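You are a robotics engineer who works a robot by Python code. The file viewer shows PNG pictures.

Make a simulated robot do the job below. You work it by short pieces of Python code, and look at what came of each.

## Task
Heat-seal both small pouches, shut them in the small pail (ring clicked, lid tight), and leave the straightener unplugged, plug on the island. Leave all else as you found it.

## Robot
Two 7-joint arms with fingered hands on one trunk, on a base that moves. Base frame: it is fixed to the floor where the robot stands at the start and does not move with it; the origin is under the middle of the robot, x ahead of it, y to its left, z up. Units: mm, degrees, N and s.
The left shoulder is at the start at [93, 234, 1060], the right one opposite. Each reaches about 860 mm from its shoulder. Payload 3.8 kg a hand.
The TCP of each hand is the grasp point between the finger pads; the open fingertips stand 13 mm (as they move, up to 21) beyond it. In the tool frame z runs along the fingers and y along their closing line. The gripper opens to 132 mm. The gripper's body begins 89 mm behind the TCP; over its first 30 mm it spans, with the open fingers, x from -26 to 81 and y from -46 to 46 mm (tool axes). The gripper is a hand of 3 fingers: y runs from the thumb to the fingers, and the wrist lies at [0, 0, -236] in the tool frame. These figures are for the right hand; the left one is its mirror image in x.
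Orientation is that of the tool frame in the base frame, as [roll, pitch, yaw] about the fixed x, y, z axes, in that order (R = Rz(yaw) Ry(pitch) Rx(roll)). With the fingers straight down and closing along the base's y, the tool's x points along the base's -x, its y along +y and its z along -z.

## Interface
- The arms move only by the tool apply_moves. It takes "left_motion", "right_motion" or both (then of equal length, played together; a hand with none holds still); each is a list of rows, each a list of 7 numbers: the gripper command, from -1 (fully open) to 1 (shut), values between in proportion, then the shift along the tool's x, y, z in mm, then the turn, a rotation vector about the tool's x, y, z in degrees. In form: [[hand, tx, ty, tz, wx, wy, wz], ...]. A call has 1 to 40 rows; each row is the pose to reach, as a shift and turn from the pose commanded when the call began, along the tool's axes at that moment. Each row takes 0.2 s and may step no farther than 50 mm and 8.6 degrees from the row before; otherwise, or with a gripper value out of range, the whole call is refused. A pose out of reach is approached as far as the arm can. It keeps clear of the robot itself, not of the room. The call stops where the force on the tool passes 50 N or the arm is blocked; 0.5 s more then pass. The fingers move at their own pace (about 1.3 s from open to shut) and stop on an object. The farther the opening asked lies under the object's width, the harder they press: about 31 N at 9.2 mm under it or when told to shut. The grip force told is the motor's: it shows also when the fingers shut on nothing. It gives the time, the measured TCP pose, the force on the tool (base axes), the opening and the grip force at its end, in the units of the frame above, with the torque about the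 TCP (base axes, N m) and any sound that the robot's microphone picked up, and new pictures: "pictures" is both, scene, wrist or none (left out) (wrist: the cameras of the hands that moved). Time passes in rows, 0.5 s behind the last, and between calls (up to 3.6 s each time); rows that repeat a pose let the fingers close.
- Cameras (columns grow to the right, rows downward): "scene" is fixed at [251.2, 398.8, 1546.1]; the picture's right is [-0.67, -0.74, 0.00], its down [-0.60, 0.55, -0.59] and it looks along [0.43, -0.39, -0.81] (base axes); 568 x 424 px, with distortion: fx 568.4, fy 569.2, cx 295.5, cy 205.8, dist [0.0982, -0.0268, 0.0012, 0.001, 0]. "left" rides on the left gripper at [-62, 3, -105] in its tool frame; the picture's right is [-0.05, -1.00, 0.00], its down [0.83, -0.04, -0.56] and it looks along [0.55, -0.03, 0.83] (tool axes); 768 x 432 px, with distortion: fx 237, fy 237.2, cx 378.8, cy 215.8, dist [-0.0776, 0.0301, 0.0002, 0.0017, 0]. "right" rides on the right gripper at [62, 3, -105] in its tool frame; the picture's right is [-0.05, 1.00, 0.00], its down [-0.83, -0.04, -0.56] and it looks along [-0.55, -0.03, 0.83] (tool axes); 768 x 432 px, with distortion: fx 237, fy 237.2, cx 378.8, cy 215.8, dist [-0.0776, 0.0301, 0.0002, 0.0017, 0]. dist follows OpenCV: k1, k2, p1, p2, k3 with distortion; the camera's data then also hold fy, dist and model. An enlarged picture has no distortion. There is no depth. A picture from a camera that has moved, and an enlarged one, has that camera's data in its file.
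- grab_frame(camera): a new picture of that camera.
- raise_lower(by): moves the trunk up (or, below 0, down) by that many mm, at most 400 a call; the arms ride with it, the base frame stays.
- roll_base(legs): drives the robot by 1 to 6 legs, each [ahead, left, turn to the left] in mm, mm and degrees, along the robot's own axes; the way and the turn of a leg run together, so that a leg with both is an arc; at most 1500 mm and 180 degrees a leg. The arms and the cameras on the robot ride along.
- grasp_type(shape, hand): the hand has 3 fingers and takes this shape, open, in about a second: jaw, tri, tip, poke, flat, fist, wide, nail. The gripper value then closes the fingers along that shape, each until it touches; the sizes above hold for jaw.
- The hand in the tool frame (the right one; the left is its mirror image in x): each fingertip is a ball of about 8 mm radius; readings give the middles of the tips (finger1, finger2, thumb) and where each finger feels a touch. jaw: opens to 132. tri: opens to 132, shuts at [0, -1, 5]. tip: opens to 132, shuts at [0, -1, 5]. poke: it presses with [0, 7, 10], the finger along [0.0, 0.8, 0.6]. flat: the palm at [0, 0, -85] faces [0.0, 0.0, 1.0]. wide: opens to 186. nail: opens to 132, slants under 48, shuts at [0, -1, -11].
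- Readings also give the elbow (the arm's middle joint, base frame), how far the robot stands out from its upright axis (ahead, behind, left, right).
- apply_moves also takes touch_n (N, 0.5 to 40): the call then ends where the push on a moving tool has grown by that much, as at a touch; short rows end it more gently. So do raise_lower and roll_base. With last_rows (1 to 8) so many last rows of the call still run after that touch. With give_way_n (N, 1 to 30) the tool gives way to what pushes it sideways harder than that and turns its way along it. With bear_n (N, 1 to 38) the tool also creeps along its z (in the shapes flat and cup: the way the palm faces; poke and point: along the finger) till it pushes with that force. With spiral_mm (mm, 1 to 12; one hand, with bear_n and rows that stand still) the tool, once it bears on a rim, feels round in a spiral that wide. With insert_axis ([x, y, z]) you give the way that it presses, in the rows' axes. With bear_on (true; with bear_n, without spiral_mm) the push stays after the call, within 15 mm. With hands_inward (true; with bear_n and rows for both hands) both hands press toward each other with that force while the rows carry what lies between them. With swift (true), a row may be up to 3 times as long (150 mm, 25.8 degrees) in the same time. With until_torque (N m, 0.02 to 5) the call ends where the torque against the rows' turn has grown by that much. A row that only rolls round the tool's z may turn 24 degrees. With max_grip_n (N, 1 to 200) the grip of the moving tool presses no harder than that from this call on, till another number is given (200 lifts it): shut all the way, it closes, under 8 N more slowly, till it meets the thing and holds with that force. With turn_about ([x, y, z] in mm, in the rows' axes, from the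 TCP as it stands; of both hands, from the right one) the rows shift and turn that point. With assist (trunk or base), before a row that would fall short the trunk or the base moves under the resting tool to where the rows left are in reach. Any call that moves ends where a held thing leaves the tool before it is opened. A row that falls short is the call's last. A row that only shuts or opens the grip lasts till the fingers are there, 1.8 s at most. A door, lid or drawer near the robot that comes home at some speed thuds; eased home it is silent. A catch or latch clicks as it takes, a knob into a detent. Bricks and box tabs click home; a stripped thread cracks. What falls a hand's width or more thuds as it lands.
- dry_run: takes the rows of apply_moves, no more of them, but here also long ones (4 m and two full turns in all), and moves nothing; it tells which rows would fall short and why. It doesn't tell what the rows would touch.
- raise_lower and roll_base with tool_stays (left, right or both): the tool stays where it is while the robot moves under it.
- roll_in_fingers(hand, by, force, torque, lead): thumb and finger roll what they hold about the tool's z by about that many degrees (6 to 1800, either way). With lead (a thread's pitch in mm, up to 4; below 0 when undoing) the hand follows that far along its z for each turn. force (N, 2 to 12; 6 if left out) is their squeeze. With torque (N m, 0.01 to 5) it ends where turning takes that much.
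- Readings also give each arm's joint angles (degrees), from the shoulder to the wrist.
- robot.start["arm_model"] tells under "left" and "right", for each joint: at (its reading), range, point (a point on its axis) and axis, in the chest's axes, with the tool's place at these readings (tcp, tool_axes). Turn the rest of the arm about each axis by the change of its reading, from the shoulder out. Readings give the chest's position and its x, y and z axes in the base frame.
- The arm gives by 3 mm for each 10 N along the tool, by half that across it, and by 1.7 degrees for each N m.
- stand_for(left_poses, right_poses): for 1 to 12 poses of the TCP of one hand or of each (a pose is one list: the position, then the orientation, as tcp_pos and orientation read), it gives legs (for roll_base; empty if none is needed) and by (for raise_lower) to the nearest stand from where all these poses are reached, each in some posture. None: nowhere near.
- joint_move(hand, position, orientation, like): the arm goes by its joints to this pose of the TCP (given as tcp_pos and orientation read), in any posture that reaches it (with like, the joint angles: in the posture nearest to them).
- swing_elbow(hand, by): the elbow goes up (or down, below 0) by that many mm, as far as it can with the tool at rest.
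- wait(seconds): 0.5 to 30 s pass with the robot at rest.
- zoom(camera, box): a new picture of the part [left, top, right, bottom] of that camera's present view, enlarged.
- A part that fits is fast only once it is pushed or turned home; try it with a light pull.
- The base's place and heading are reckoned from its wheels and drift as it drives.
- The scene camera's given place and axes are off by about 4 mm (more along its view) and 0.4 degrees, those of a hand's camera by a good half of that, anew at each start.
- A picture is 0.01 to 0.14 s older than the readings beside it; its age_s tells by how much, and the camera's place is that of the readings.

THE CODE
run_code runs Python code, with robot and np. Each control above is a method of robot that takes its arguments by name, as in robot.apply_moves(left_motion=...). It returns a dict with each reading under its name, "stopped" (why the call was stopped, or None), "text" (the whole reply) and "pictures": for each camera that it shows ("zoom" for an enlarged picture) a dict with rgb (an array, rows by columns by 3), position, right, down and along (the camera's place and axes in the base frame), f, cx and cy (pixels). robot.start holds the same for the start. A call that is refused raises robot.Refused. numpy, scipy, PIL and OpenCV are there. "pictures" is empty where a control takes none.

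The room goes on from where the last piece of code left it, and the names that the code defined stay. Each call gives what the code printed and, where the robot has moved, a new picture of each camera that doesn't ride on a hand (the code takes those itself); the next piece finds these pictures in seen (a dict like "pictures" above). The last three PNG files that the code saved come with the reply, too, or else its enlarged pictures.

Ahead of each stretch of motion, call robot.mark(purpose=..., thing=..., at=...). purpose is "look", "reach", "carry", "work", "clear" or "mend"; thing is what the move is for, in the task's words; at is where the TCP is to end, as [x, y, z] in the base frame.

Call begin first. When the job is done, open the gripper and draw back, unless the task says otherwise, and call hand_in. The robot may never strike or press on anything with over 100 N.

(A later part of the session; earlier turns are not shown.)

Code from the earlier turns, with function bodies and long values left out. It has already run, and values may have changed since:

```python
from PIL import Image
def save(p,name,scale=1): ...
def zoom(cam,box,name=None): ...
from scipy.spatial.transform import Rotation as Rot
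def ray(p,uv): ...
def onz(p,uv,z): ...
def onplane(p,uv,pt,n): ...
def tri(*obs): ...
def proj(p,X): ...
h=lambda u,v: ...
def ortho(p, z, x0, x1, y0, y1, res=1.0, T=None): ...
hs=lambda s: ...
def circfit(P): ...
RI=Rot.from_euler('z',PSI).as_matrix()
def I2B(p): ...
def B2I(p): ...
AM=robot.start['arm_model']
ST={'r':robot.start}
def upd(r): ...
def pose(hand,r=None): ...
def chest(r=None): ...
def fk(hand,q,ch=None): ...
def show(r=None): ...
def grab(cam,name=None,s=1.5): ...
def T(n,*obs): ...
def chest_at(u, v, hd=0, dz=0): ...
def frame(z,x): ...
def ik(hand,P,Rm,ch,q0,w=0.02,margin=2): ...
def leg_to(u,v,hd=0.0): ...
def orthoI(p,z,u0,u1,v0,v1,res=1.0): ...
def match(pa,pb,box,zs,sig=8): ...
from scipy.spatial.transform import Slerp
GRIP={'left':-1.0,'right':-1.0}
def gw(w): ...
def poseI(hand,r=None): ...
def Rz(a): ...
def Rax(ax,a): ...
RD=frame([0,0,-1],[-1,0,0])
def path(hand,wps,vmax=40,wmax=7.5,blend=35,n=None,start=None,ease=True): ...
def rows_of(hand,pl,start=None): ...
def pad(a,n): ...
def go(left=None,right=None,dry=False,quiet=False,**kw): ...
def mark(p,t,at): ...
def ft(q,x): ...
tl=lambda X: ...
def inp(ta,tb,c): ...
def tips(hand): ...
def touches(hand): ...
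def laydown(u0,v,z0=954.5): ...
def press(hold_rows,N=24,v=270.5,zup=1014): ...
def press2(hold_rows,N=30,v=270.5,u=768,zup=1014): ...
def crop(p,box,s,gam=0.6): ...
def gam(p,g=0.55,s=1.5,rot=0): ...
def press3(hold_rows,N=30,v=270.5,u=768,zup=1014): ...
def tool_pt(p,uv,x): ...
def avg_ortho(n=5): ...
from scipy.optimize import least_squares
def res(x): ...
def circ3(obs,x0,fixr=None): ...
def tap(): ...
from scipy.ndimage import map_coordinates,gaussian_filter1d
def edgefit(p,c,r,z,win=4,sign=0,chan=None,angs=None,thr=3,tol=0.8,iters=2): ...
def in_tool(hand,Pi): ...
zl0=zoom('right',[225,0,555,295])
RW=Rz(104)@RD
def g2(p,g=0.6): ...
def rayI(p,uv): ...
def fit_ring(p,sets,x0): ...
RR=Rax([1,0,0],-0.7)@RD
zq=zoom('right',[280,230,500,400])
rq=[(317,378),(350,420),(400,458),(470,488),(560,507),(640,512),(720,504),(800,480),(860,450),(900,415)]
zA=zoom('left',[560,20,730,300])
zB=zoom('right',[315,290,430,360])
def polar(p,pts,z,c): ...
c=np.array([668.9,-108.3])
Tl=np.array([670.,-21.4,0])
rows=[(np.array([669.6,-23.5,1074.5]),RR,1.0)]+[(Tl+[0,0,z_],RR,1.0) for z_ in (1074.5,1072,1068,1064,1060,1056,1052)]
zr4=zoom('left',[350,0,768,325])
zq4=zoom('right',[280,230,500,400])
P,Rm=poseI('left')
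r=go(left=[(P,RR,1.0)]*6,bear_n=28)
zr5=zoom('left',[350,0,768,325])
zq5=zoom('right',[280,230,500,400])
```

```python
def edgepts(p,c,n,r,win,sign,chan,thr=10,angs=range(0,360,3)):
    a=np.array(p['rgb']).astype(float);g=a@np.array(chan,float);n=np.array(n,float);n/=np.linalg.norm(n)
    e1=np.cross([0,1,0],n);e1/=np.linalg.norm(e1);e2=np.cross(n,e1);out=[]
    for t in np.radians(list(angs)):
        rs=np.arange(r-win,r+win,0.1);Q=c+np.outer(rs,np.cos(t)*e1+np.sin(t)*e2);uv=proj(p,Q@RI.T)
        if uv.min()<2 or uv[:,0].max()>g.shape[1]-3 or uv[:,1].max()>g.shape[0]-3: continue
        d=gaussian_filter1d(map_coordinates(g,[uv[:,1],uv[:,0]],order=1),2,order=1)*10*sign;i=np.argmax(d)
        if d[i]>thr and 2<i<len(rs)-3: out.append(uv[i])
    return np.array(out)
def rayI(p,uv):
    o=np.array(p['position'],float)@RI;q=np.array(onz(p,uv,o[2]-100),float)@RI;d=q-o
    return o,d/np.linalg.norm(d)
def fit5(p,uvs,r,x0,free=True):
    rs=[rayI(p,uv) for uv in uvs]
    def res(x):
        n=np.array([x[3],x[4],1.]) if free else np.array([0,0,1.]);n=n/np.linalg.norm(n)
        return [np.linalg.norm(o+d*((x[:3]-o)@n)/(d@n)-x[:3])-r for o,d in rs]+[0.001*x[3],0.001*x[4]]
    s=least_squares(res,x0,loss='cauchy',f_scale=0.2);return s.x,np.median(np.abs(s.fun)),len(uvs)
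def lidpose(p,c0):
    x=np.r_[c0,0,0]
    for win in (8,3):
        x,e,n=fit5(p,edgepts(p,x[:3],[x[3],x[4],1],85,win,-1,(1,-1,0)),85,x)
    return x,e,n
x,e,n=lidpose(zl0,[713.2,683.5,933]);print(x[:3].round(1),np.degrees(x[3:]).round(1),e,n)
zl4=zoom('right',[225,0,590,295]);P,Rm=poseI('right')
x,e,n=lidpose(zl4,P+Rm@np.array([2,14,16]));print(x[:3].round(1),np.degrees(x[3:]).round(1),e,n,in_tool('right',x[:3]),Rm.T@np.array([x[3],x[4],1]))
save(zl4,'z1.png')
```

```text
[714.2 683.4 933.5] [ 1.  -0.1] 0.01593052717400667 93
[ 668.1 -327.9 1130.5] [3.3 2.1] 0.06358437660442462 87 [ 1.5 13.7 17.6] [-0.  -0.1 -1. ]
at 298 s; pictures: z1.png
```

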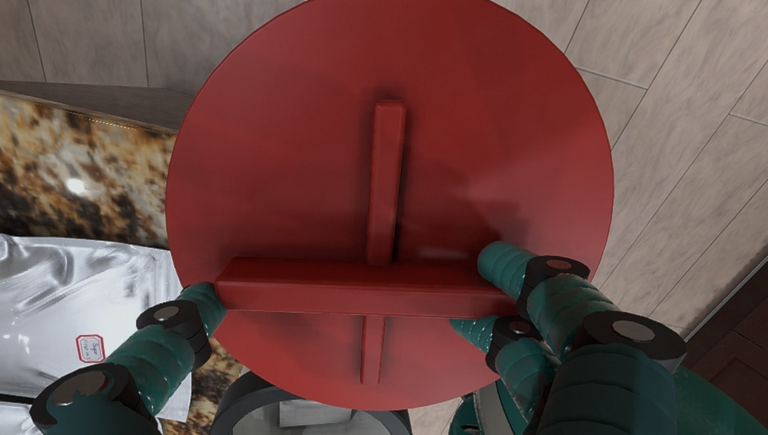

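```python
mark('work','ring, press it home on the small pail',[682,-151,1097])
Tr=np.array([682.2,-151.3,1108])
pl=path('right',[(Tr+[0,-12,24],RW,None),(Tr,RW,None)],vmax=24,blend=15)
r=go(right=pl,dry=True)
if 'every row is in reach' in r['text']: r=go(right=pl)
zr6=zoom('left',[350,0,768,325]);zq6_=zoom('right',[200,0,600,400])
Image.fromarray(np.vstack([g2(zr6),g2(zq6_)])).save('z1.png')
```

```text
10 rows; DRY: every row is in reach
right fingertips at the last pose, as now bent (base frame): [[449.0, -477.0, 1104.0], [464.0, -457.0, 1104.0], [559.0, -498.0, 1105.0]]
t 300.8 stopped: None
left I [ 668.6  -20.5 1054.5] x [-1.0, 0.0, 0.0] y [0.0, 1.0, -0.02] z [-0.0, -0.02, -1.0] F [ 0.2  1.2 21.9] T [0.07, -0.0, 0.05] w 16.6 g 30.9 q [103.8, 33.1, -68.7, 99.3, -78.7, 93.3, -1.5] elb [ 635.5  279.4 1262.4]
right I [ 683.3 -152.4 1109.4] x [0.24, -0.97, 0.0] y [-0.97, -0.24, -0.0] z [0.0, 0.0, -1.0] F [ 0.6  0.  -0.5] T [0.01, -0.01, -0.02] w 89.5 g 12.1 q [98.7, 64.5, -61.9, 111.5, 108.7, -100.5, -121.9] elb [ 568.5 -419.4 1280.3]
base [292.3   9.3] 0.6 trunk [-480.0, 1.0]
   left_touch : [[-11.4, 9.0, 2.3], [11.3, 9.5, 4.1], [0.2, -6.2, 1.2]]
   right_touch : [[6.6, 57.3, 2.6], [-7.2, 54.4, 3.7], [0.1, -47.8, 1.8]]
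   right joints allow a turn about the tool's z of : [300.0, -50.0]
at 301 s; pictures: scene, z1.png
```

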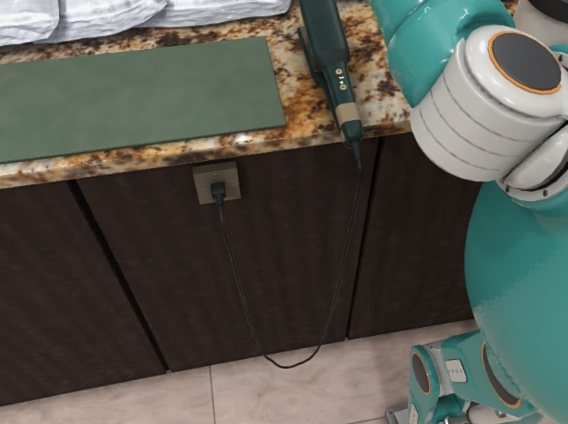

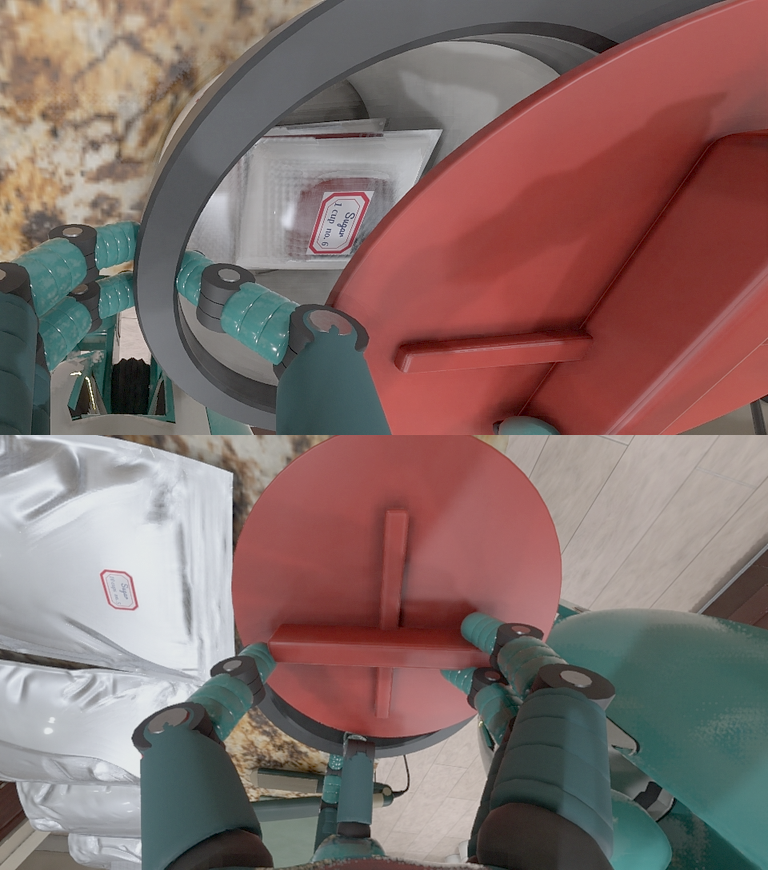

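```python
r=go(right=[(np.array([682.2,-151.3,1104]),RW,GRIP['right'])]*9,bear_n=30)
print(r['right_fingertips'])
zr7=zoom('left',[350,0,768,325]);zq7=zoom('right',[200,0,600,400])
Image.fromarray(np.vstack([g2(zr7),g2(zq7)])).save('z1.png')
```

```text
t 302.8 stopped: None
left I [ 668.2  -20.4 1054.2] x [-1.0, 0.0, 0.0] y [0.0, 1.0, -0.02] z [-0.0, -0.02, -1.0] F [ 1.4 -0.1 23. ] T [0.2, -0.01, 0.01] w 17.5 g 31.5 q [103.8, 33.0, -68.8, 99.0, -78.7, 93.4, -1.6] elb [ 633.   278.2 1262.8]
right I [ 682.5 -151.8 1090.9] x [0.25, -0.97, -0.0] y [-0.97, -0.25, 0.01] z [-0.01, 0.0, -1.0] F [ 0.4 -3.  29.9] T [-0.09, 0.74, 0.11] w 87.8 g 12.3 q [96.4, 64.2, -62.3, 112.5, 107.1, -99.1, -122.0] elb [ 568.6 -419.9 1270.5]
base [292.3   9.3] 0.6 trunk [-480.0, 1.0]
   left_mean force : [0.92, -0.6, 22.15]
   left_touch : [[-11.2, 8.5, 4.3], [10.7, 9.0, 4.7], [0.5, -5.9, 1.2]]
   right_mean force : [-0.92, -2.47, 21.45]
   right_touch : [[6.6, 59.6, 0.4], [-7.2, 54.0, 5.4], [0.2, -48.7, 6.1]]
   right joints allow a turn about the tool's z of : [300.0, -50.0]
   heard : snap
[[11.8, 56.7, 3.7], [-11.8, 49.8, 5.2], [0.2, -53.1, 3.8]]
at 303 s; pictures: scene, z1.png
```

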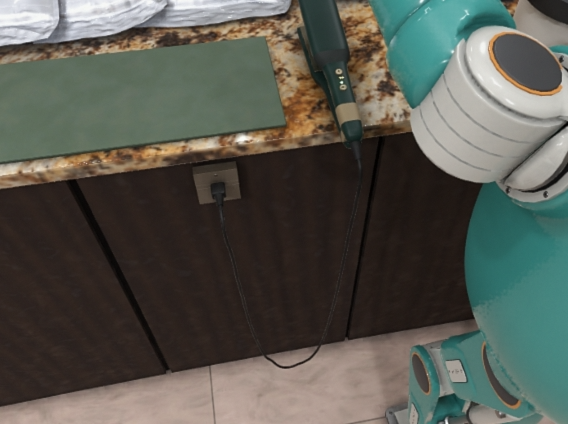

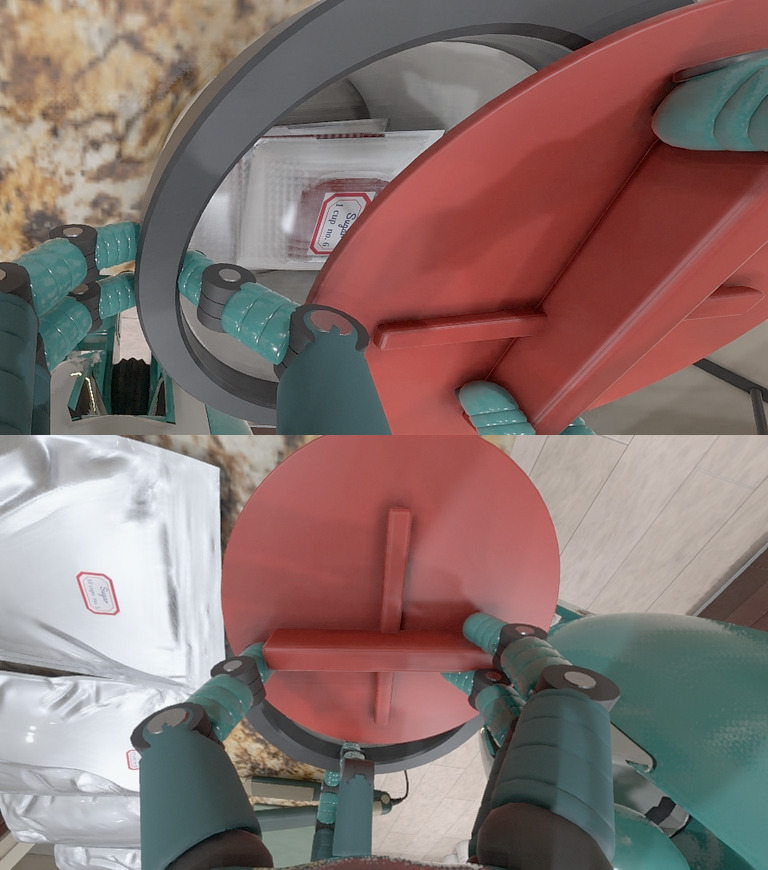

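```python
Pl,Rl=poseI('left');Pr,Rr=poseI('right')
rl=[(Pl+[0,0,d],Rl,1.0) for d in (2,4.5,7,9,11,11,11)]
rr=[(Pr+[0,0,d],Rr,GRIP['right']) for d in (5,13,22,30,33,33,33)]
r=go(left=rl,right=rr)
zr8=zoom('left',[350,0,768,325]);zC2=zoom('scene',[495,0,568,70])
Image.fromarray(np.vstack([g2(zr7),g2(zr8)])).save('z1.png');save(zC2,'z2.png')
```

```text
t 304.5 stopped: None
left I [ 668.6  -19.9 1057.5] x [-1.0, 0.0, 0.0] y [0.0, 1.0, -0.02] z [-0.0, -0.02, -1.0] F [ 0.9  0.4 -1.8] T [-0.04, -0.03, -0.01] w 16.5 g 30.6 q [104.1, 33.2, -68.6, 99.3, -78.3, 93.6, -1.4] elb [ 637.2  277.4 1264.9]
right I [ 683.8 -152.9 1111.9] x [0.24, -0.97, 0.01] y [-0.97, -0.24, -0.01] z [0.01, -0.0, -1.0] F [ 0.6 -1.4 -0.3] T [-0.09, -0.05, 0.01] w 87.7 g 12.1 q [98.6, 64.4, -60.9, 112.0, 108.5, -101.2, -121.4] elb [ 566.1 -422.8 1280.5]
base [292.3   9.3] 0.6 trunk [-480.0, 1.0]
   left_mean force : [0.31, 0.09, -1.65]
   left_touch : [[-10.4, 8.8, 3.5], [10.2, 10.1, 3.7], [-0.2, -5.7, 1.8]]
   right_mean force : [-0.69, -1.08, -0.15]
   right_touch : [[6.8, 57.4, 2.9], [-6.8, 52.7, 2.0], [0.2, -47.2, 3.3]]
   left joints allow a turn about the tool's z of : [170.0, -230.0]
   right joints allow a turn about the tool's z of : [300.0, -50.0]
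at 304 s; pictures: scene, z1.png, z2.png
```

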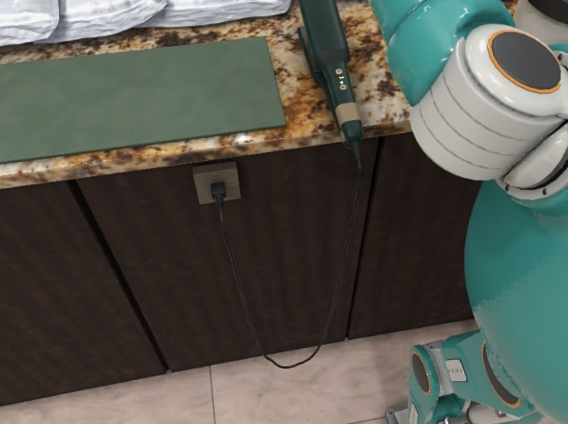

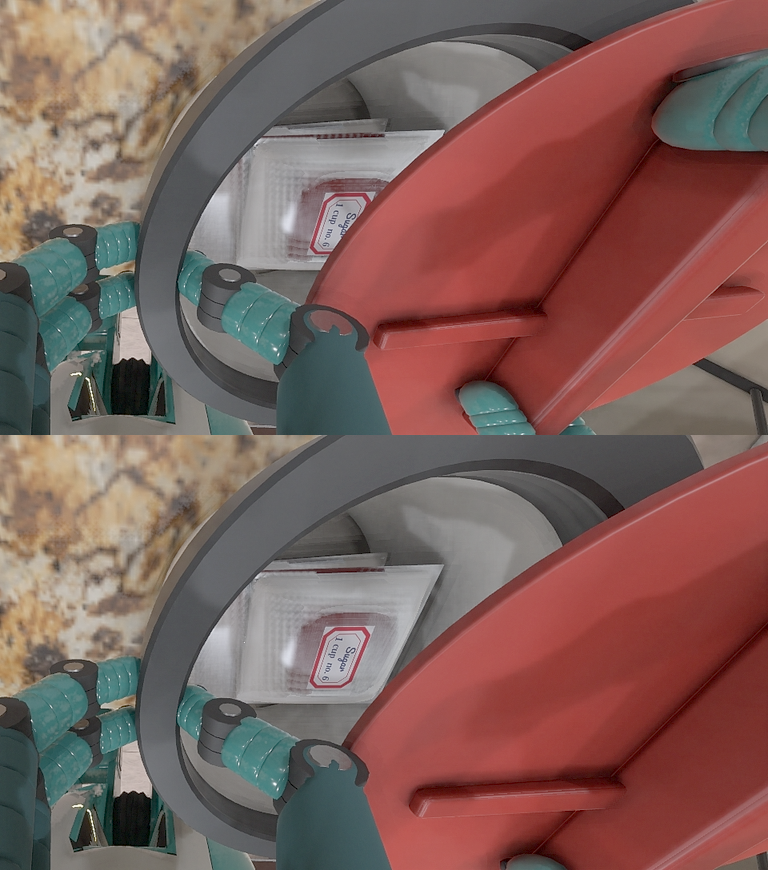

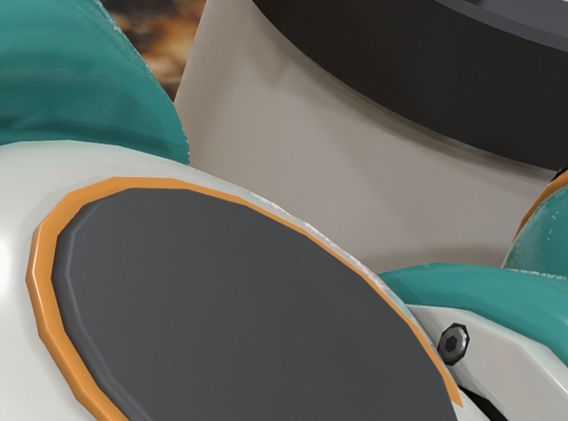

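```python
Pl,Rl=poseI('left')
r=go(left=[(Pl+[0,0,d],Rl,1.0) for d in (1.5,3.5,3.5,3.5)])
zr9=zoom('left',[350,0,768,325]);zC3=zoom('scene',[495,0,568,70])
Image.fromarray(np.vstack([g2(zr8),g2(zr9)])).save('z1.png');Image.fromarray(np.hstack([zC2['rgb'],zC3['rgb']]).astype(np.uint8)).save('z2.png')
```

```text
t 305.6 stopped: None
left I [ 668.5  -20.6 1060.1] x [-1.0, 0.0, 0.0] y [0.0, 1.0, -0.01] z [-0.0, -0.01, -1.0] F [ 0.6 -0.4 -3.4] T [0.1, -0.02, 0.04] w 16.1 g 31.3 q [104.5, 33.0, -68.5, 99.0, -78.0, 94.1, -1.4] elb [ 633.1  279.2 1266.8]
right I [ 683.8 -150.6 1110.8] x [0.24, -0.97, 0.0] y [-0.97, -0.24, -0.01] z [0.01, 0.0, -1.0] F [-0.4  0.   0.4] T [-0.02, 0.02, -0.03] w 87.7 g 11.8 q [98.5, 64.4, -60.9, 111.9, 108.6, -101.0, -121.4] elb [ 567.5 -421.4 1278.8]
base [292.3   9.3] 0.6 trunk [-480.0, 1.0]
   left_mean force : [-0.24, -0.65, -3.91]
   left_touch : [[-9.6, 8.1, 4.7], [10.8, 8.1, 4.6], [0.9, -5.8, 2.0]]
   right_mean force : [-0.09, -0.17, -0.09]
   right_touch : [[7.1, 57.0, 1.9], [-7.3, 52.1, 3.5], [0.0, -46.7, 4.1]]
   left joints allow a turn about the tool's z of : [170.0, -230.0]
at 306 s; pictures: scene, z1.png, z2.png
```

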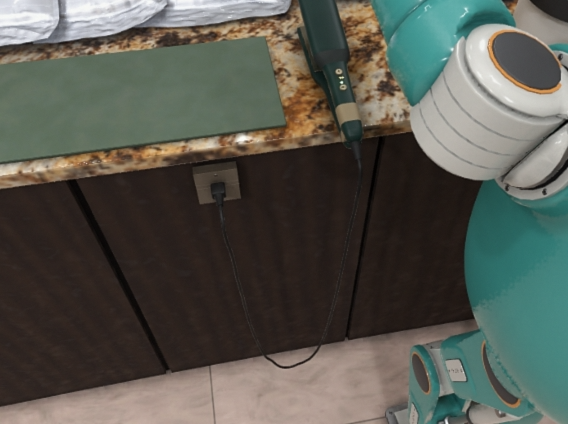

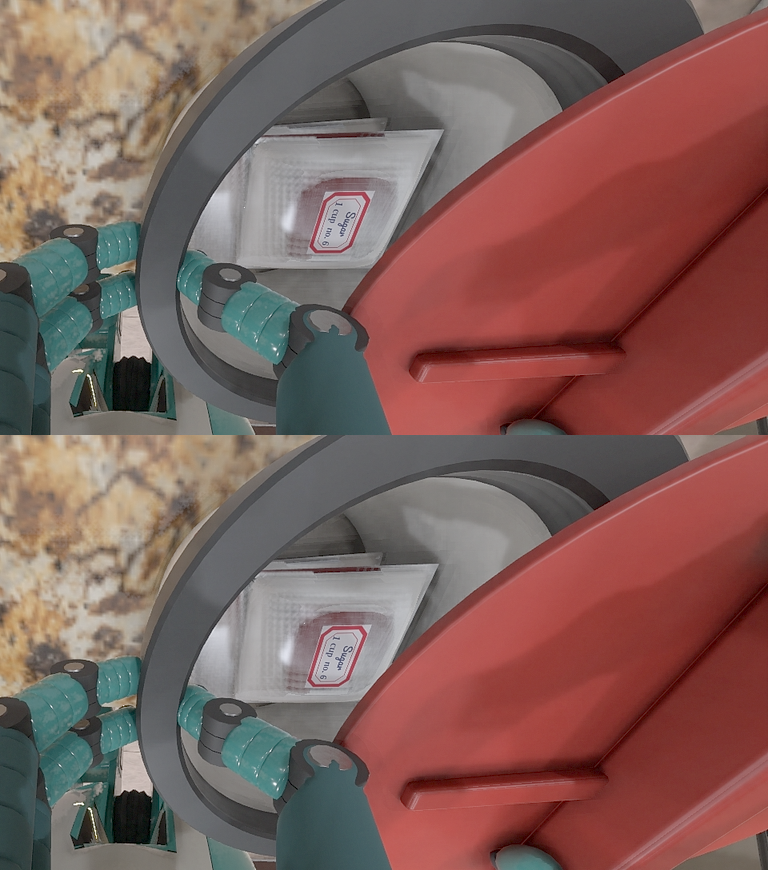

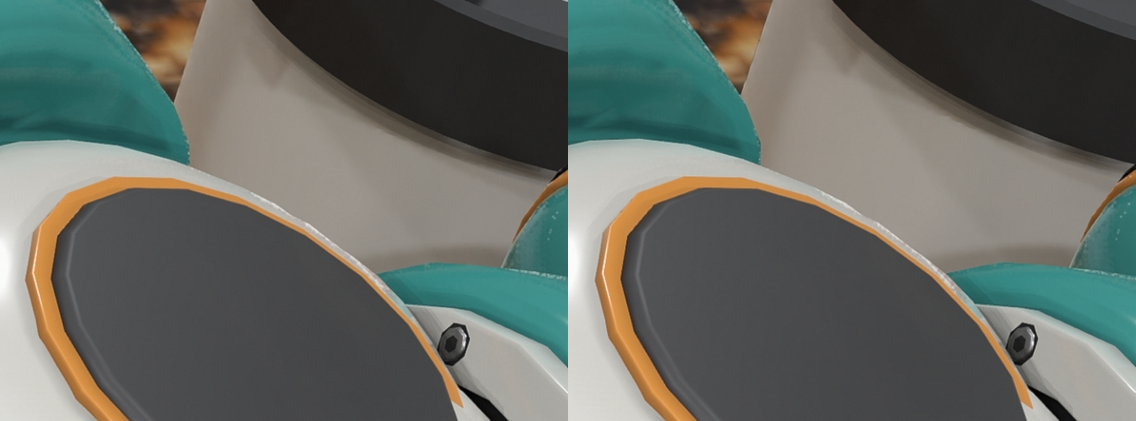

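```python
PC=np.array([669.,-105.,0])
def holdpose(phi,pitch,back,z):
    d=np.array([np.cos(np.radians(phi)),-np.sin(np.radians(phi)),0]);y=np.array([-d[1],d[0],0])
    Rm=Rax(y,-(90-pitch))@Rz(-phi)@RD
    return PC-back*d+[0,0,z],Rm,d
for phi,pitch in ((57,10),(70,12),(45,10),(57,20)):
    Ph,Rh,dh=holdpose(phi,pitch,28,985);print(phi,pitch,Ph.round(),Rh[:,0].round(2),Rh[:,1].round(2),Rh[:,2].round(2))
    Pp=Ph-95*dh+[0,0,8]
    pl=path('left',[((668,-18,1088),RD,gw(40)),((640,40,1075),Rax(Rh[:,1],-35)@Rz(-phi*0.7)@RD,gw(60)),(Pp,Rh,-1.0),(Ph,Rh,-1.0)],vmax=35,wmax=7.5)
    r=go(left=pl,dry=True)
    b=ST['r']['robot x, y, heading']
```

```text
57 10 [654. -82. 985.] [-0.1  0.1 -1. ] [0.8 0.5 0. ] [ 0.5 -0.8 -0.2]
19 rows; DRY: left hand would fall short: row 11, 12, 13, 14, 15, 16, 17, 18, 19 (row 11: joint 4, 6 at its end (1 is at the shoulder); short by 14.0 mm and 7.0 degrees; another posture of the arm reaches the last pose; with assist the robot looks for a place from which the rows are in reach)
left fingertips at the last pose, as now bent (base frame): [[532.0, -412.0, 996.0], [532.0, -408.0, 972.0], [507.0, -409.0, 984.0]]
70 12 [659. -79. 985.] [-0.1  0.2 -1. ] [0.9 0.3 0. ] [ 0.3 -0.9 -0.2]
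20 rows; DRY: every row is in reach
left fingertips at the last pose, as now bent (base frame): [[537.0, -416.0, 995.0], [538.0, -411.0, 972.0], [513.0, -407.0, 984.0]]
45 10 [649. -85. 985.] [-0.1  0.1 -1. ] [0.7 0.7 0. ] [ 0.7 -0.7 -0.2]
18 rows; DRY: left hand would fall short: row 9, 10, 11, 12, 13, 14, 15, 16, 17, 18 (row 9: joint 4 at its end (1 is at the shoulder); short by 6.0 mm and 3.0 degrees; another posture of the arm reaches the last pose; with assist the robot looks for a place from which the rows are in reach)
left fingertips at the last pose, as now bent (base frame): [[527.0, -410.0, 996.0], [526.0, -406.0, 972.0], [502.0, -412.0, 984.0]]
57 20 [654. -82. 985.] [-0.2  0.3 -0.9] [ 0.8  0.5 -0. ] [ 0.5 -0.8 -0.3]
18 rows; DRY: left hand would fall short: row 11, 12, 13, 14, 15, 16, 17 (row 11: joint 4 at its end (1 is at the shoulder); short by 17.0 mm and 7.0 degrees; another posture of the arm reaches the last pose; with assist the robot looks for a place from which the rows are in reach)
left fingertips at the last pose, as now bent (base frame): [[532.0, -414.0, 994.0], [532.0, -406.0, 972.0], [507.0, -409.0, 984.0]]
at 306 s; pictures: scene
```

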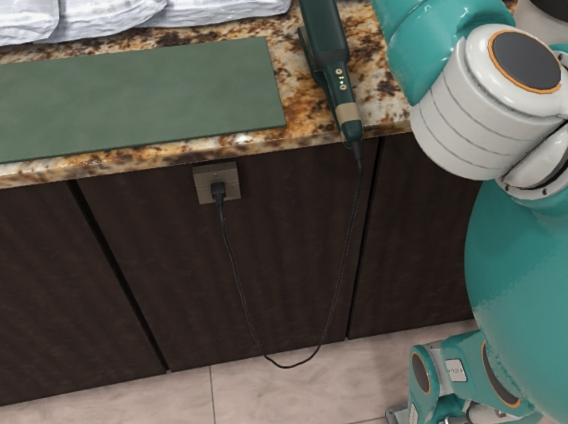

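```python
Ph,Rh,dh=holdpose(70,10,28,988);Pp=Ph-92*dh+[0,0,16]
Pl,Rl=poseI('left')
rel=[(Pl+[0,0,-3],Rl,1.0),(Pl+[0,0,-3.5],Rl,gw(26)),(Pl+[0,0,-2],Rl,gw(38))]
pl=path('left',[((668,-17,1088),RD,gw(42)),((640,38,1075),Rax(Rh[:,1],-35)@Rz(-50)@RD,gw(90)),(Pp,Rh,-1.0)],vmax=35,wmax=7.8,start=(rel[-1][0],Rl))
pl=[(p,R_,min(g,gw(38))) for p,R_,g in pl]
go(left=rel+pl+[(Ph,Rh,-1.0)],dry=True)
q=np.array(ST['r']['left_joint angles'],float);cp,cR=chest();print(cp)
for p,R_,g in (pl+[(Ph,Rh,-1)])[::2]:
    q,e1,e2=ik('left',p,R_,None,q) if abs(cp[1])<60 else ik('left',I2B(p),RI@R_,None,q)
    _,_,pts,_=fk('left',q)
    if abs(cp[1])>=60: pts=pts@RI
    print(p.round(),round(g,2),q.round(),round(e1,1),'elbow',pts[3].round(),'wrist',pts[5].round())
```

```text
21 rows; DRY: every row is in reach
left fingertips at the last pose, as now bent (base frame): [[537.0, -416.0, 999.0], [538.0, -411.0, 975.0], [513.0, -407.0, 987.0]]
[ 240.3 -136.7 1182. ]
[ 668.  -19. 1072.] 0.42 [106.  33. -68.  98. -77.  95.  -2.] 0.0 elbow [ 631.  277. 1272.] wrist [ 669.  -18. 1308.]
[ 663.   -8. 1086.] 0.24 [105.  38. -65. 106. -79.  93.  -7.] 0.0 elbow [ 626.  305. 1275.] wrist [ 648.   10. 1321.]
[ 656.    6. 1083.] 0.06 [100.  45. -61. 117. -84.  87. -16.] 0.0 elbow [ 617.  350. 1261.] wrist [ 622.   55. 1311.]
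[ 649.   19. 1079.] -0.12 [ 93.  53. -57. 126. -88.  79. -28.] 0.0 elbow [ 600.  396. 1241.] wrist [ 604.  102. 1296.]
[ 642.   33. 1076.] -0.3 [ 85.  60. -53. 133. -90.  70. -43.] 0.0 elbow [ 573.  442. 1219.] wrist [ 595.  149. 1276.]
[ 638.   32. 1061.] -0.49 [  74.   66.  -51.  140. -100.   57.  -51.] 0.0 elbow [ 541.  478. 1186.] wrist [ 577.  184. 1231.]
[ 634.   23. 1039.] -0.69 [  30.   12.   -6.  142. -123.  101.  -89.] 1.7 elbow [456. 295. 898.] wrist [ 560.  208. 1165.]
[ 630.   13. 1017.] -0.88 [  14.    9.   -7.  141. -120.   83. -112.] 0.0 elbow [365. 291. 865.] wrist [ 549.  222. 1091.]
[ 628.    8. 1004.] -1.0 [   7.    7.   -7.  136. -114.   74. -128.] 0.0 elbow [322. 282. 858.] wrist [ 548.  226. 1045.]
at 306 s; pictures: scene
```

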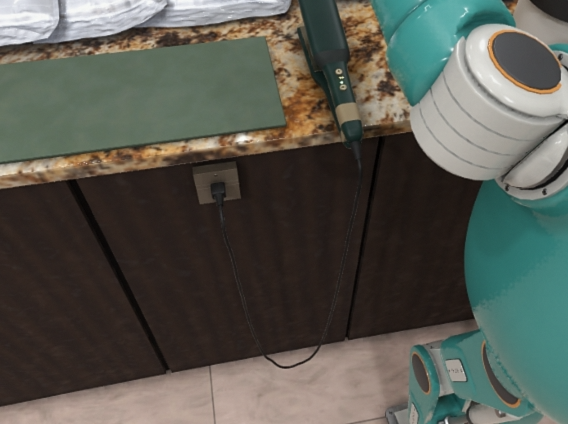

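```python
print(AM['left']['range'])
def pinchpose(phi,pitch,rad,z):
    d=np.array([np.cos(np.radians(phi)),-np.sin(np.radians(phi)),0]);t=np.array([-d[1],d[0],0])
    Rm=Rax(t,-(90-pitch))@Rz(90-phi)@RD
    return PC-rad*d+[0,0,z],Rm,d
for phi in (90,80):
    Ph,Rh,dh=pinchpose(phi,3,100.5,1046.5);print(Ph.round(1),Rh.T.round(2).tolist())
    Pp=Ph-25*dh+[0,0,2]
    mid=Slerp([0,1],Rot.from_matrix([RD,Rh]))([0.55]).as_matrix()[0]
    pl=path('left',[((668,-17,1084),RD,gw(42)),(Pp+[0,8,28],mid,gw(52)),(Pp,Rh,gw(56))],vmax=30,wmax=7.8,start=(rel[-1][0],Rl))
    pl=[(p,R_,min(g,gw(38))) for p,R_,g in pl]
    go(left=rel+pl+[(Ph,Rh,gw(56))],dry=True)
    q=np.array(ST['r']['left_joint angles'],float)
    for i,(p,R_,g) in enumerate(pl+[(Ph,Rh,-1)]):
        q,e1,e2=ik('left',I2B(p),RI@R_,None,q)
        _,_,pts,_=fk('left',q);pts=pts@RI
        if i%2==1 or i>=len(pl)-1: print(p.round(),q.round(),round(e1,1),'elbow',pts[3].round(),'wrist',pts[5].round())
```

```text
[[-66.0, 170.0], [-23.0, 147.0], [-147.0, 147.0], [2.0, 144.0], [-164.0, 164.0], [-115.0, 115.0], [-172.0, 172.0]]
[ 669.    -4.5 1046.5] [[-1.0, -0.0, -0.0], [0.0, 0.05, -1.0], [0.0, -1.0, -0.05]]
18 rows; DRY: every row is in reach
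left fingertips at the last pose, as now bent (base frame): [[580.0, -357.0, 1033.0], [560.0, -345.0, 1033.0], [570.0, -351.0, 1058.0]]
[ 668.  -15. 1083.] [105.  35. -66. 100. -76.  95.  -2.] 0.0 elbow [ 629.  288. 1275.] wrist [ 668.   -5. 1319.]
[ 668.   -0. 1081.] [ 96.  46. -60. 110. -77.  84.  -4.] 0.0 elbow [ 617.  358. 1243.] wrist [ 668.   70. 1307.]
[ 669.   14. 1079.] [ 84.  55. -53. 117. -77.  72. -10.] 0.0 elbow [ 589.  420. 1204.] wrist [ 669.  141. 1278.]
[ 669.   26. 1075.] [ 70.  61. -46. 121. -74.  59. -20.] 0.0 elbow [ 552.  465. 1160.] wrist [ 669.  200. 1235.]
[ 669.   25. 1066.] [ 55.  61. -39. 121. -69.  49. -34.] 0.0 elbow [ 518.  484. 1104.] wrist [ 669.  236. 1174.]
[ 669.   22. 1055.] [ 41.  54. -32. 118. -61.  44. -51.] 0.0 elbow [ 483.  476. 1033.] wrist [ 669.  253. 1105.]
[ 669.   20. 1048.] [ 33.  47. -28. 115. -56.  45. -62.] 0.0 elbow [460. 458. 988.] wrist [ 669.  257. 1061.]
[ 669.   -4. 1046.] [ 36.  45. -31. 115. -59.  42. -60.] 0.0 elbow [473. 446. 986.] wrist [ 669.  232. 1059.]
[ 651.5   -6.  1046.5] [[-0.98, -0.17, -0.0], [-0.01, 0.05, -1.0], [0.17, -0.98, -0.05]]
18 rows; DRY: every row is in reach
left fingertips at the last pose, as now bent (base frame): [[566.0, -348.0, 1033.0], [544.0, -340.0, 1033.0], [555.0, -343.0, 1058.0]]
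[ 667.  -15. 1083.] [106.  35. -66. 100. -76.  95.  -1.] 0.0 elbow [ 629.  288. 1276.] wrist [ 666.   -5. 1319.]
[ 660.   -1. 1081.] [ 97.  46. -60. 113. -79.  83.  -0.] 0.0 elbow [ 616.  360. 1247.] wrist [ 653.   69. 1307.]
[ 654.   13. 1079.] [ 85.  57. -53. 123. -81.  70.  -2.] 0.0 elbow [ 585.  425. 1210.] wrist [ 639.  139. 1278.]
[ 648.   24. 1075.] [ 71.  65. -47. 130. -82.  54.  -7.] 0.0 elbow [ 541.  477. 1171.] wrist [ 626.  197. 1234.]
[ 647.   24. 1066.] [ 56.  67. -43. 132. -83.  38. -16.] 0.0 elbow [ 501.  503. 1126.] wrist [ 617.  232. 1174.]
[ 647.   20. 1055.] [ 39.  62. -37. 131. -76.  27. -35.] 0.0 elbow [ 463.  505. 1058.] wrist [ 610.  249. 1104.]
[ 647.   19. 1048.] [ 29.  53. -32. 128. -69.  28. -50.] 0.0 elbow [ 432.  486. 1001.] wrist [ 606.  251. 1061.]
[ 652.   -6. 1046.] [ 33.  51. -37. 127. -75.  25. -45.] 0.0 elbow [ 453.  474. 1001.] wrist [ 611.  226. 1059.]
at 306 s; pictures: scene
```

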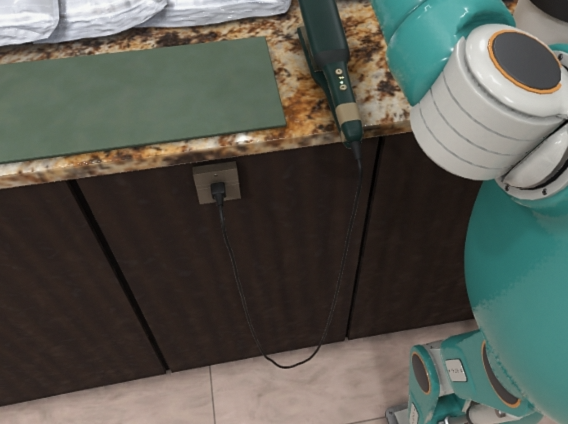

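```python
Ph,Rh,dh=pinchpose(80,3,100.5,1046.2)
mark('reach','small pail, to hold it by its ring',Ph)
sl=Slerp([0,1],Rot.from_matrix([RD,Rh]));mid=sl([0.68]).as_matrix()[0]
pl=path('left',[((668,-17,1083),RD,gw(42)),(Ph-32*dh+[0,0,24],mid,gw(54))],vmax=25,wmax=7.8,start=(rel[-1][0],Rl))
pl=[(p,R_,min(g,gw(38))) for p,R_,g in pl]
r=go(left=rel+pl)
pL=grab('left','l.png',2)
```

```text
t 309.7 stopped: None
left I [ 647.    26.5 1070.2] x [-0.99, -0.13, -0.03] y [-0.04, 0.51, -0.86] z [0.12, -0.85, -0.51] F [1.2 0.5 0.5] T [0.01, 0.02, 0.02] w 52.9 g 0.1 q [59.5, 67.5, -44.2, 132.3, -82.6, 41.3, -13.6] elb [ 508.6  500.5 1139.9]
right I [ 682.6 -152.2 1110.4] x [0.24, -0.97, 0.0] y [-0.97, -0.24, -0.01] z [0.01, 0.0, -1.0] F [-0.  -0.1  0. ] T [-0.02, -0.0, 0.0] w 87.7 g 11.5 q [98.2, 64.3, -61.0, 111.8, 108.5, -100.9, -121.5] elb [ 567.5 -421.4 1278.8]
base [292.3   9.3] 0.6 trunk [-480.0, 1.0]
   right_touch : [[6.9, 57.1, 1.8], [-7.5, 53.3, 3.6], [0.6, -47.4, 3.5]]
   left joints allow a turn about the tool's z of : [160.0, -190.0]
at 310 s; pictures: scene, l.png
```

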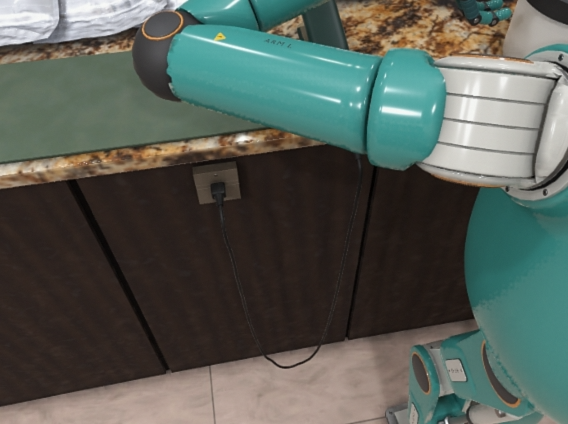

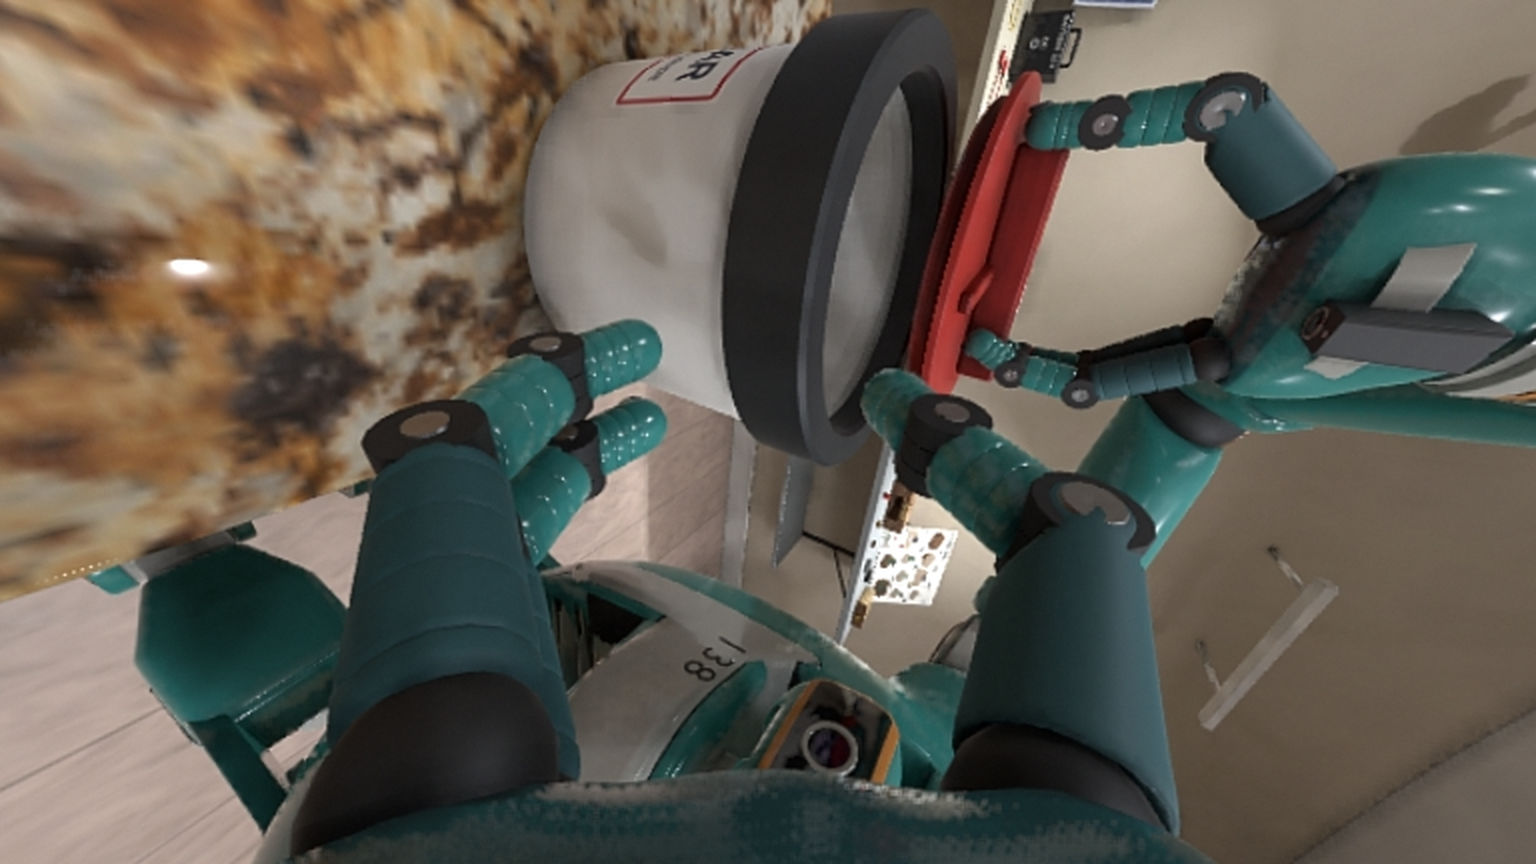

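```python
zs_r=zoom('left',[340,0,560,245]);Image.fromarray(g2(zs_r,0.55)).resize((1536,870),Image.BICUBIC).save('z1.png')
```

```text
at 310 s; pictures: z1.png
```

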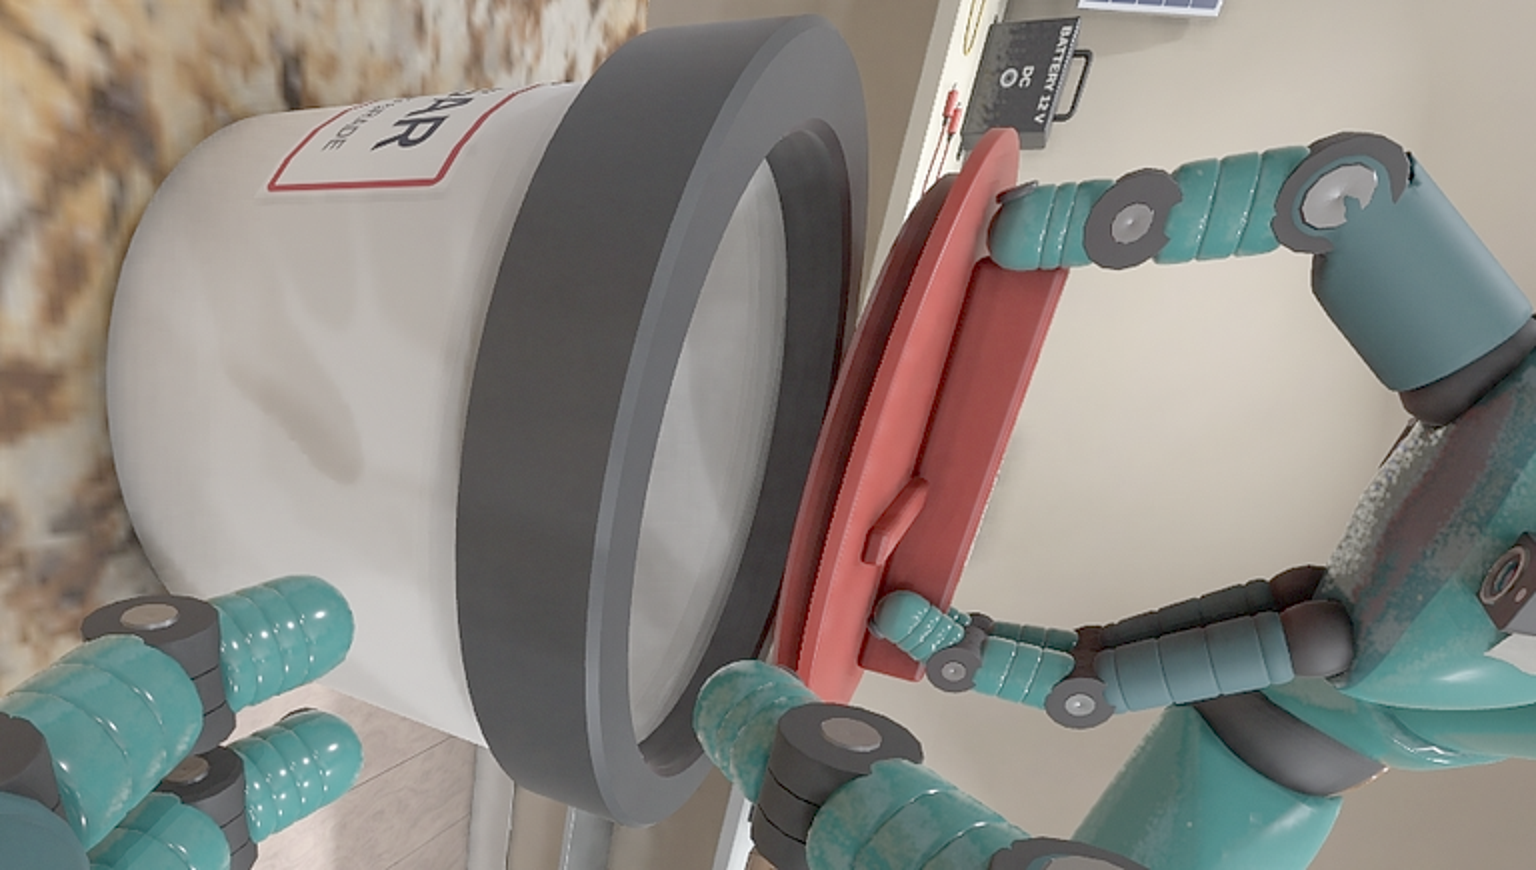

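```python
bot=[(640,33),(600,62),(560,122),(520,205),(490,300),(468,400),(457,500),(458,600),(470,690),(490,750),(515,783)]
top=[(800,15),(760,45),(720,110),(680,195),(645,290),(617,395),(597,500),(586,610),(586,700),(595,770),(612,812)]
for nm,pts in (('bot',bot),('top',top)):
    x,e,n=fit5(zs_r,[h(*uv) for uv in pts],95.2,[669,-105,1031 if nm=='bot' else 1060,0,0],free=False);print(nm,x[:3].round(1),round(e,2))
zl5=zoom('right',[225,0,590,295]);P,Rm=poseI('right')
x,e,n=lidpose(zl5,P+Rm@np.array([2,14,16]));print(x[:3].round(1),np.degrees(x[3:]).round(1),e,n,in_tool('right',x[:3]))
x2,e,n=fit5(zl5,edgepts(zl5,x[:3],[x[3],x[4],1],85,3,-1,(1,-1,0)),85,x,free=False);print(x2[:3].round(1),e,in_tool('right',x2[:3]))
print(np.round(Rm,3))
```

```text
bot [ 669.6 -104.2 1032.9] 0.11
top [ 669.8 -105.3 1061.8] 0.11
[ 671.2 -157.1 1094. ] [-1.3  1. ] 0.06675655281124193 88 [ 2.  12.4 16.3]
[ 672.2 -158.1 1093.4] 0.3373963247449083 [ 3.2 11.7 17. ]
[[ 0.2 -1.   0. ]
 [-1.  -0.2  0. ]
 [ 0.  -0.  -1. ]]
at 310 s; pictures: 466_zoom.png
```

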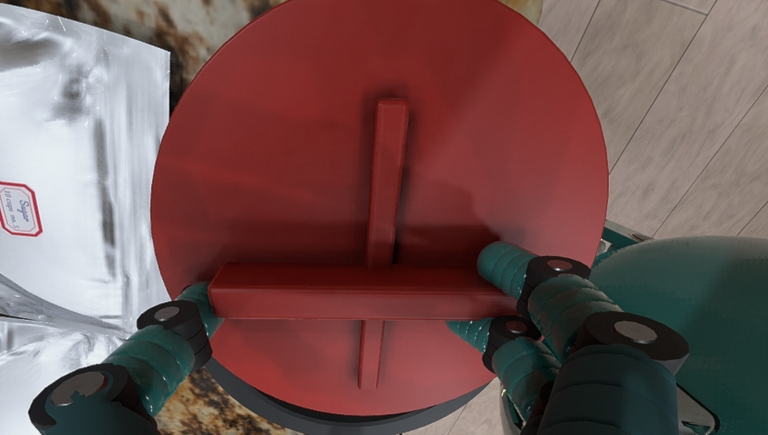

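```python
PC=np.array([669.7,-104.8,0]);Ph,Rh,dh=pinchpose(80,3,101,1048.2)
LIDT=np.array([3,12.4,16.8])
Hr=PC+[0,0,1063.5+5+15]-RW@LIDT;print(Ph,Hr)
mark('reach','small pail, to hold it by its ring',Ph)
pl=path('left',[(Ph-22*dh+[0,0,2],Rh,gw(52)),(Ph,Rh,gw(50))],vmax=10,wmax=7,blend=6)
pr_=path('right',[(Hr+[0,-3,8],RW,None),(Hr,RW,None)],n=len(pl),blend=8,vmax=10)
r=go(left=pl,right=pr_)
pL=grab('left','l.png',1.5)
```

```text
[ 652.2   -5.3 1048.2] [ 681.   -98.9 1100.3]
t 312.4 stopped: None
left I [ 650.7   -5.7 1047.4] x [-0.99, -0.17, -0.0] y [-0.0, 0.05, -1.0] z [0.17, -0.98, -0.05] F [-1.1  1.9 -1. ] T [-0.09, -0.02, 0.01] w 50.5 g 0.0 q [33.8, 52.4, -38.2, 127.1, -72.1, 23.1, -47.2] elb [ 455.   478.4 1006.6]
right I [ 681.5  -97.9 1100. ] x [0.24, -0.97, -0.0] y [-0.97, -0.24, 0.0] z [-0.0, 0.0, -1.0] F [ 0.3 -2.5 -0.8] T [0.0, 0.0, -0.02] w 87.6 g 12.0 q [99.9, 55.5, -62.3, 109.6, 107.1, -100.0, -115.2] elb [ 595.9 -380.1 1275.7]
base [292.3   9.3] 0.6 trunk [-480.0, 1.0]
   left_touch : [None, None, [-1.0, -37.6, 13.7]]
   right_touch : [[6.8, 57.5, 1.9], [-7.3, 53.1, 4.5], [-0.2, -47.4, 3.7]]
   left joints allow a turn about the tool's z of : [130.0, -350.0]
   right joints allow a turn about the tool's z of : [330.0, -60.0]
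at 312 s; pictures: scene, l.png
```

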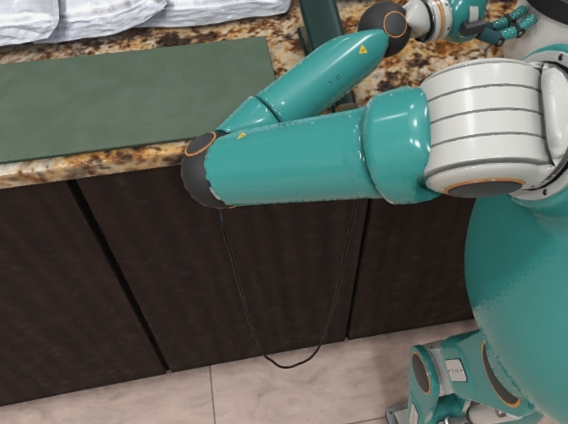

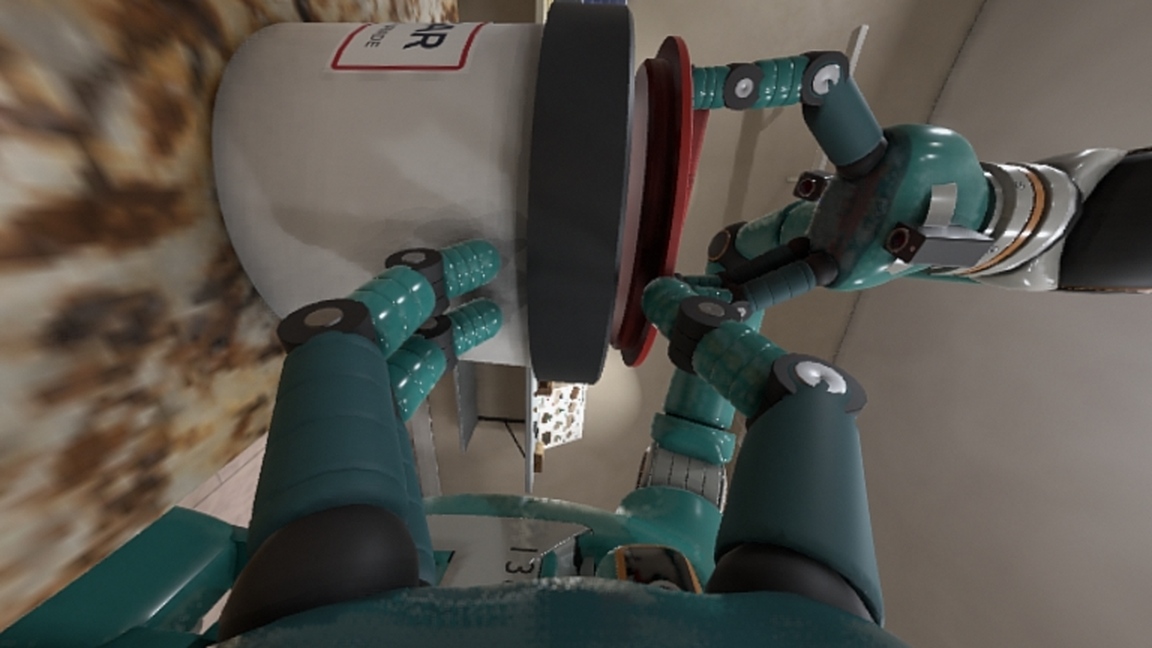

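```python
Pl,Rl=poseI('left')
r=go(left=[(Pl-2*dh,Rh,gw(50)),(Pl-4*dh,Rh,gw(50))],quiet=True);print(poseI('left')[0],touches('left'),B2I(r['right_contact_force']))
zl6=zoom('right',[215,0,600,320]);Image.fromarray(g2(zl6)).resize((1536,870),Image.BICUBIC).save('z1.png')
zs2_=zoom('left',[335,0,490,265]);Image.fromarray(g2(zs2_,0.55)).resize((1536,870),Image.BICUBIC).save('z2.png')
P,Rm=poseI('right')
x,e,n=lidpose(zl6,P+Rm@LIDT);print('lid',x[:3].round(1),np.degrees(x[3:]).round(1),e,n)
```

```text
[ 651.    -1.6 1047. ] [] [-0.3 -0.4  0.5]
lid [ 667.4 -102.6 1085.8] [-0.9  1. ] 0.09140297190782576 86
at 313 s; pictures: scene, z1.png, z2.png
```

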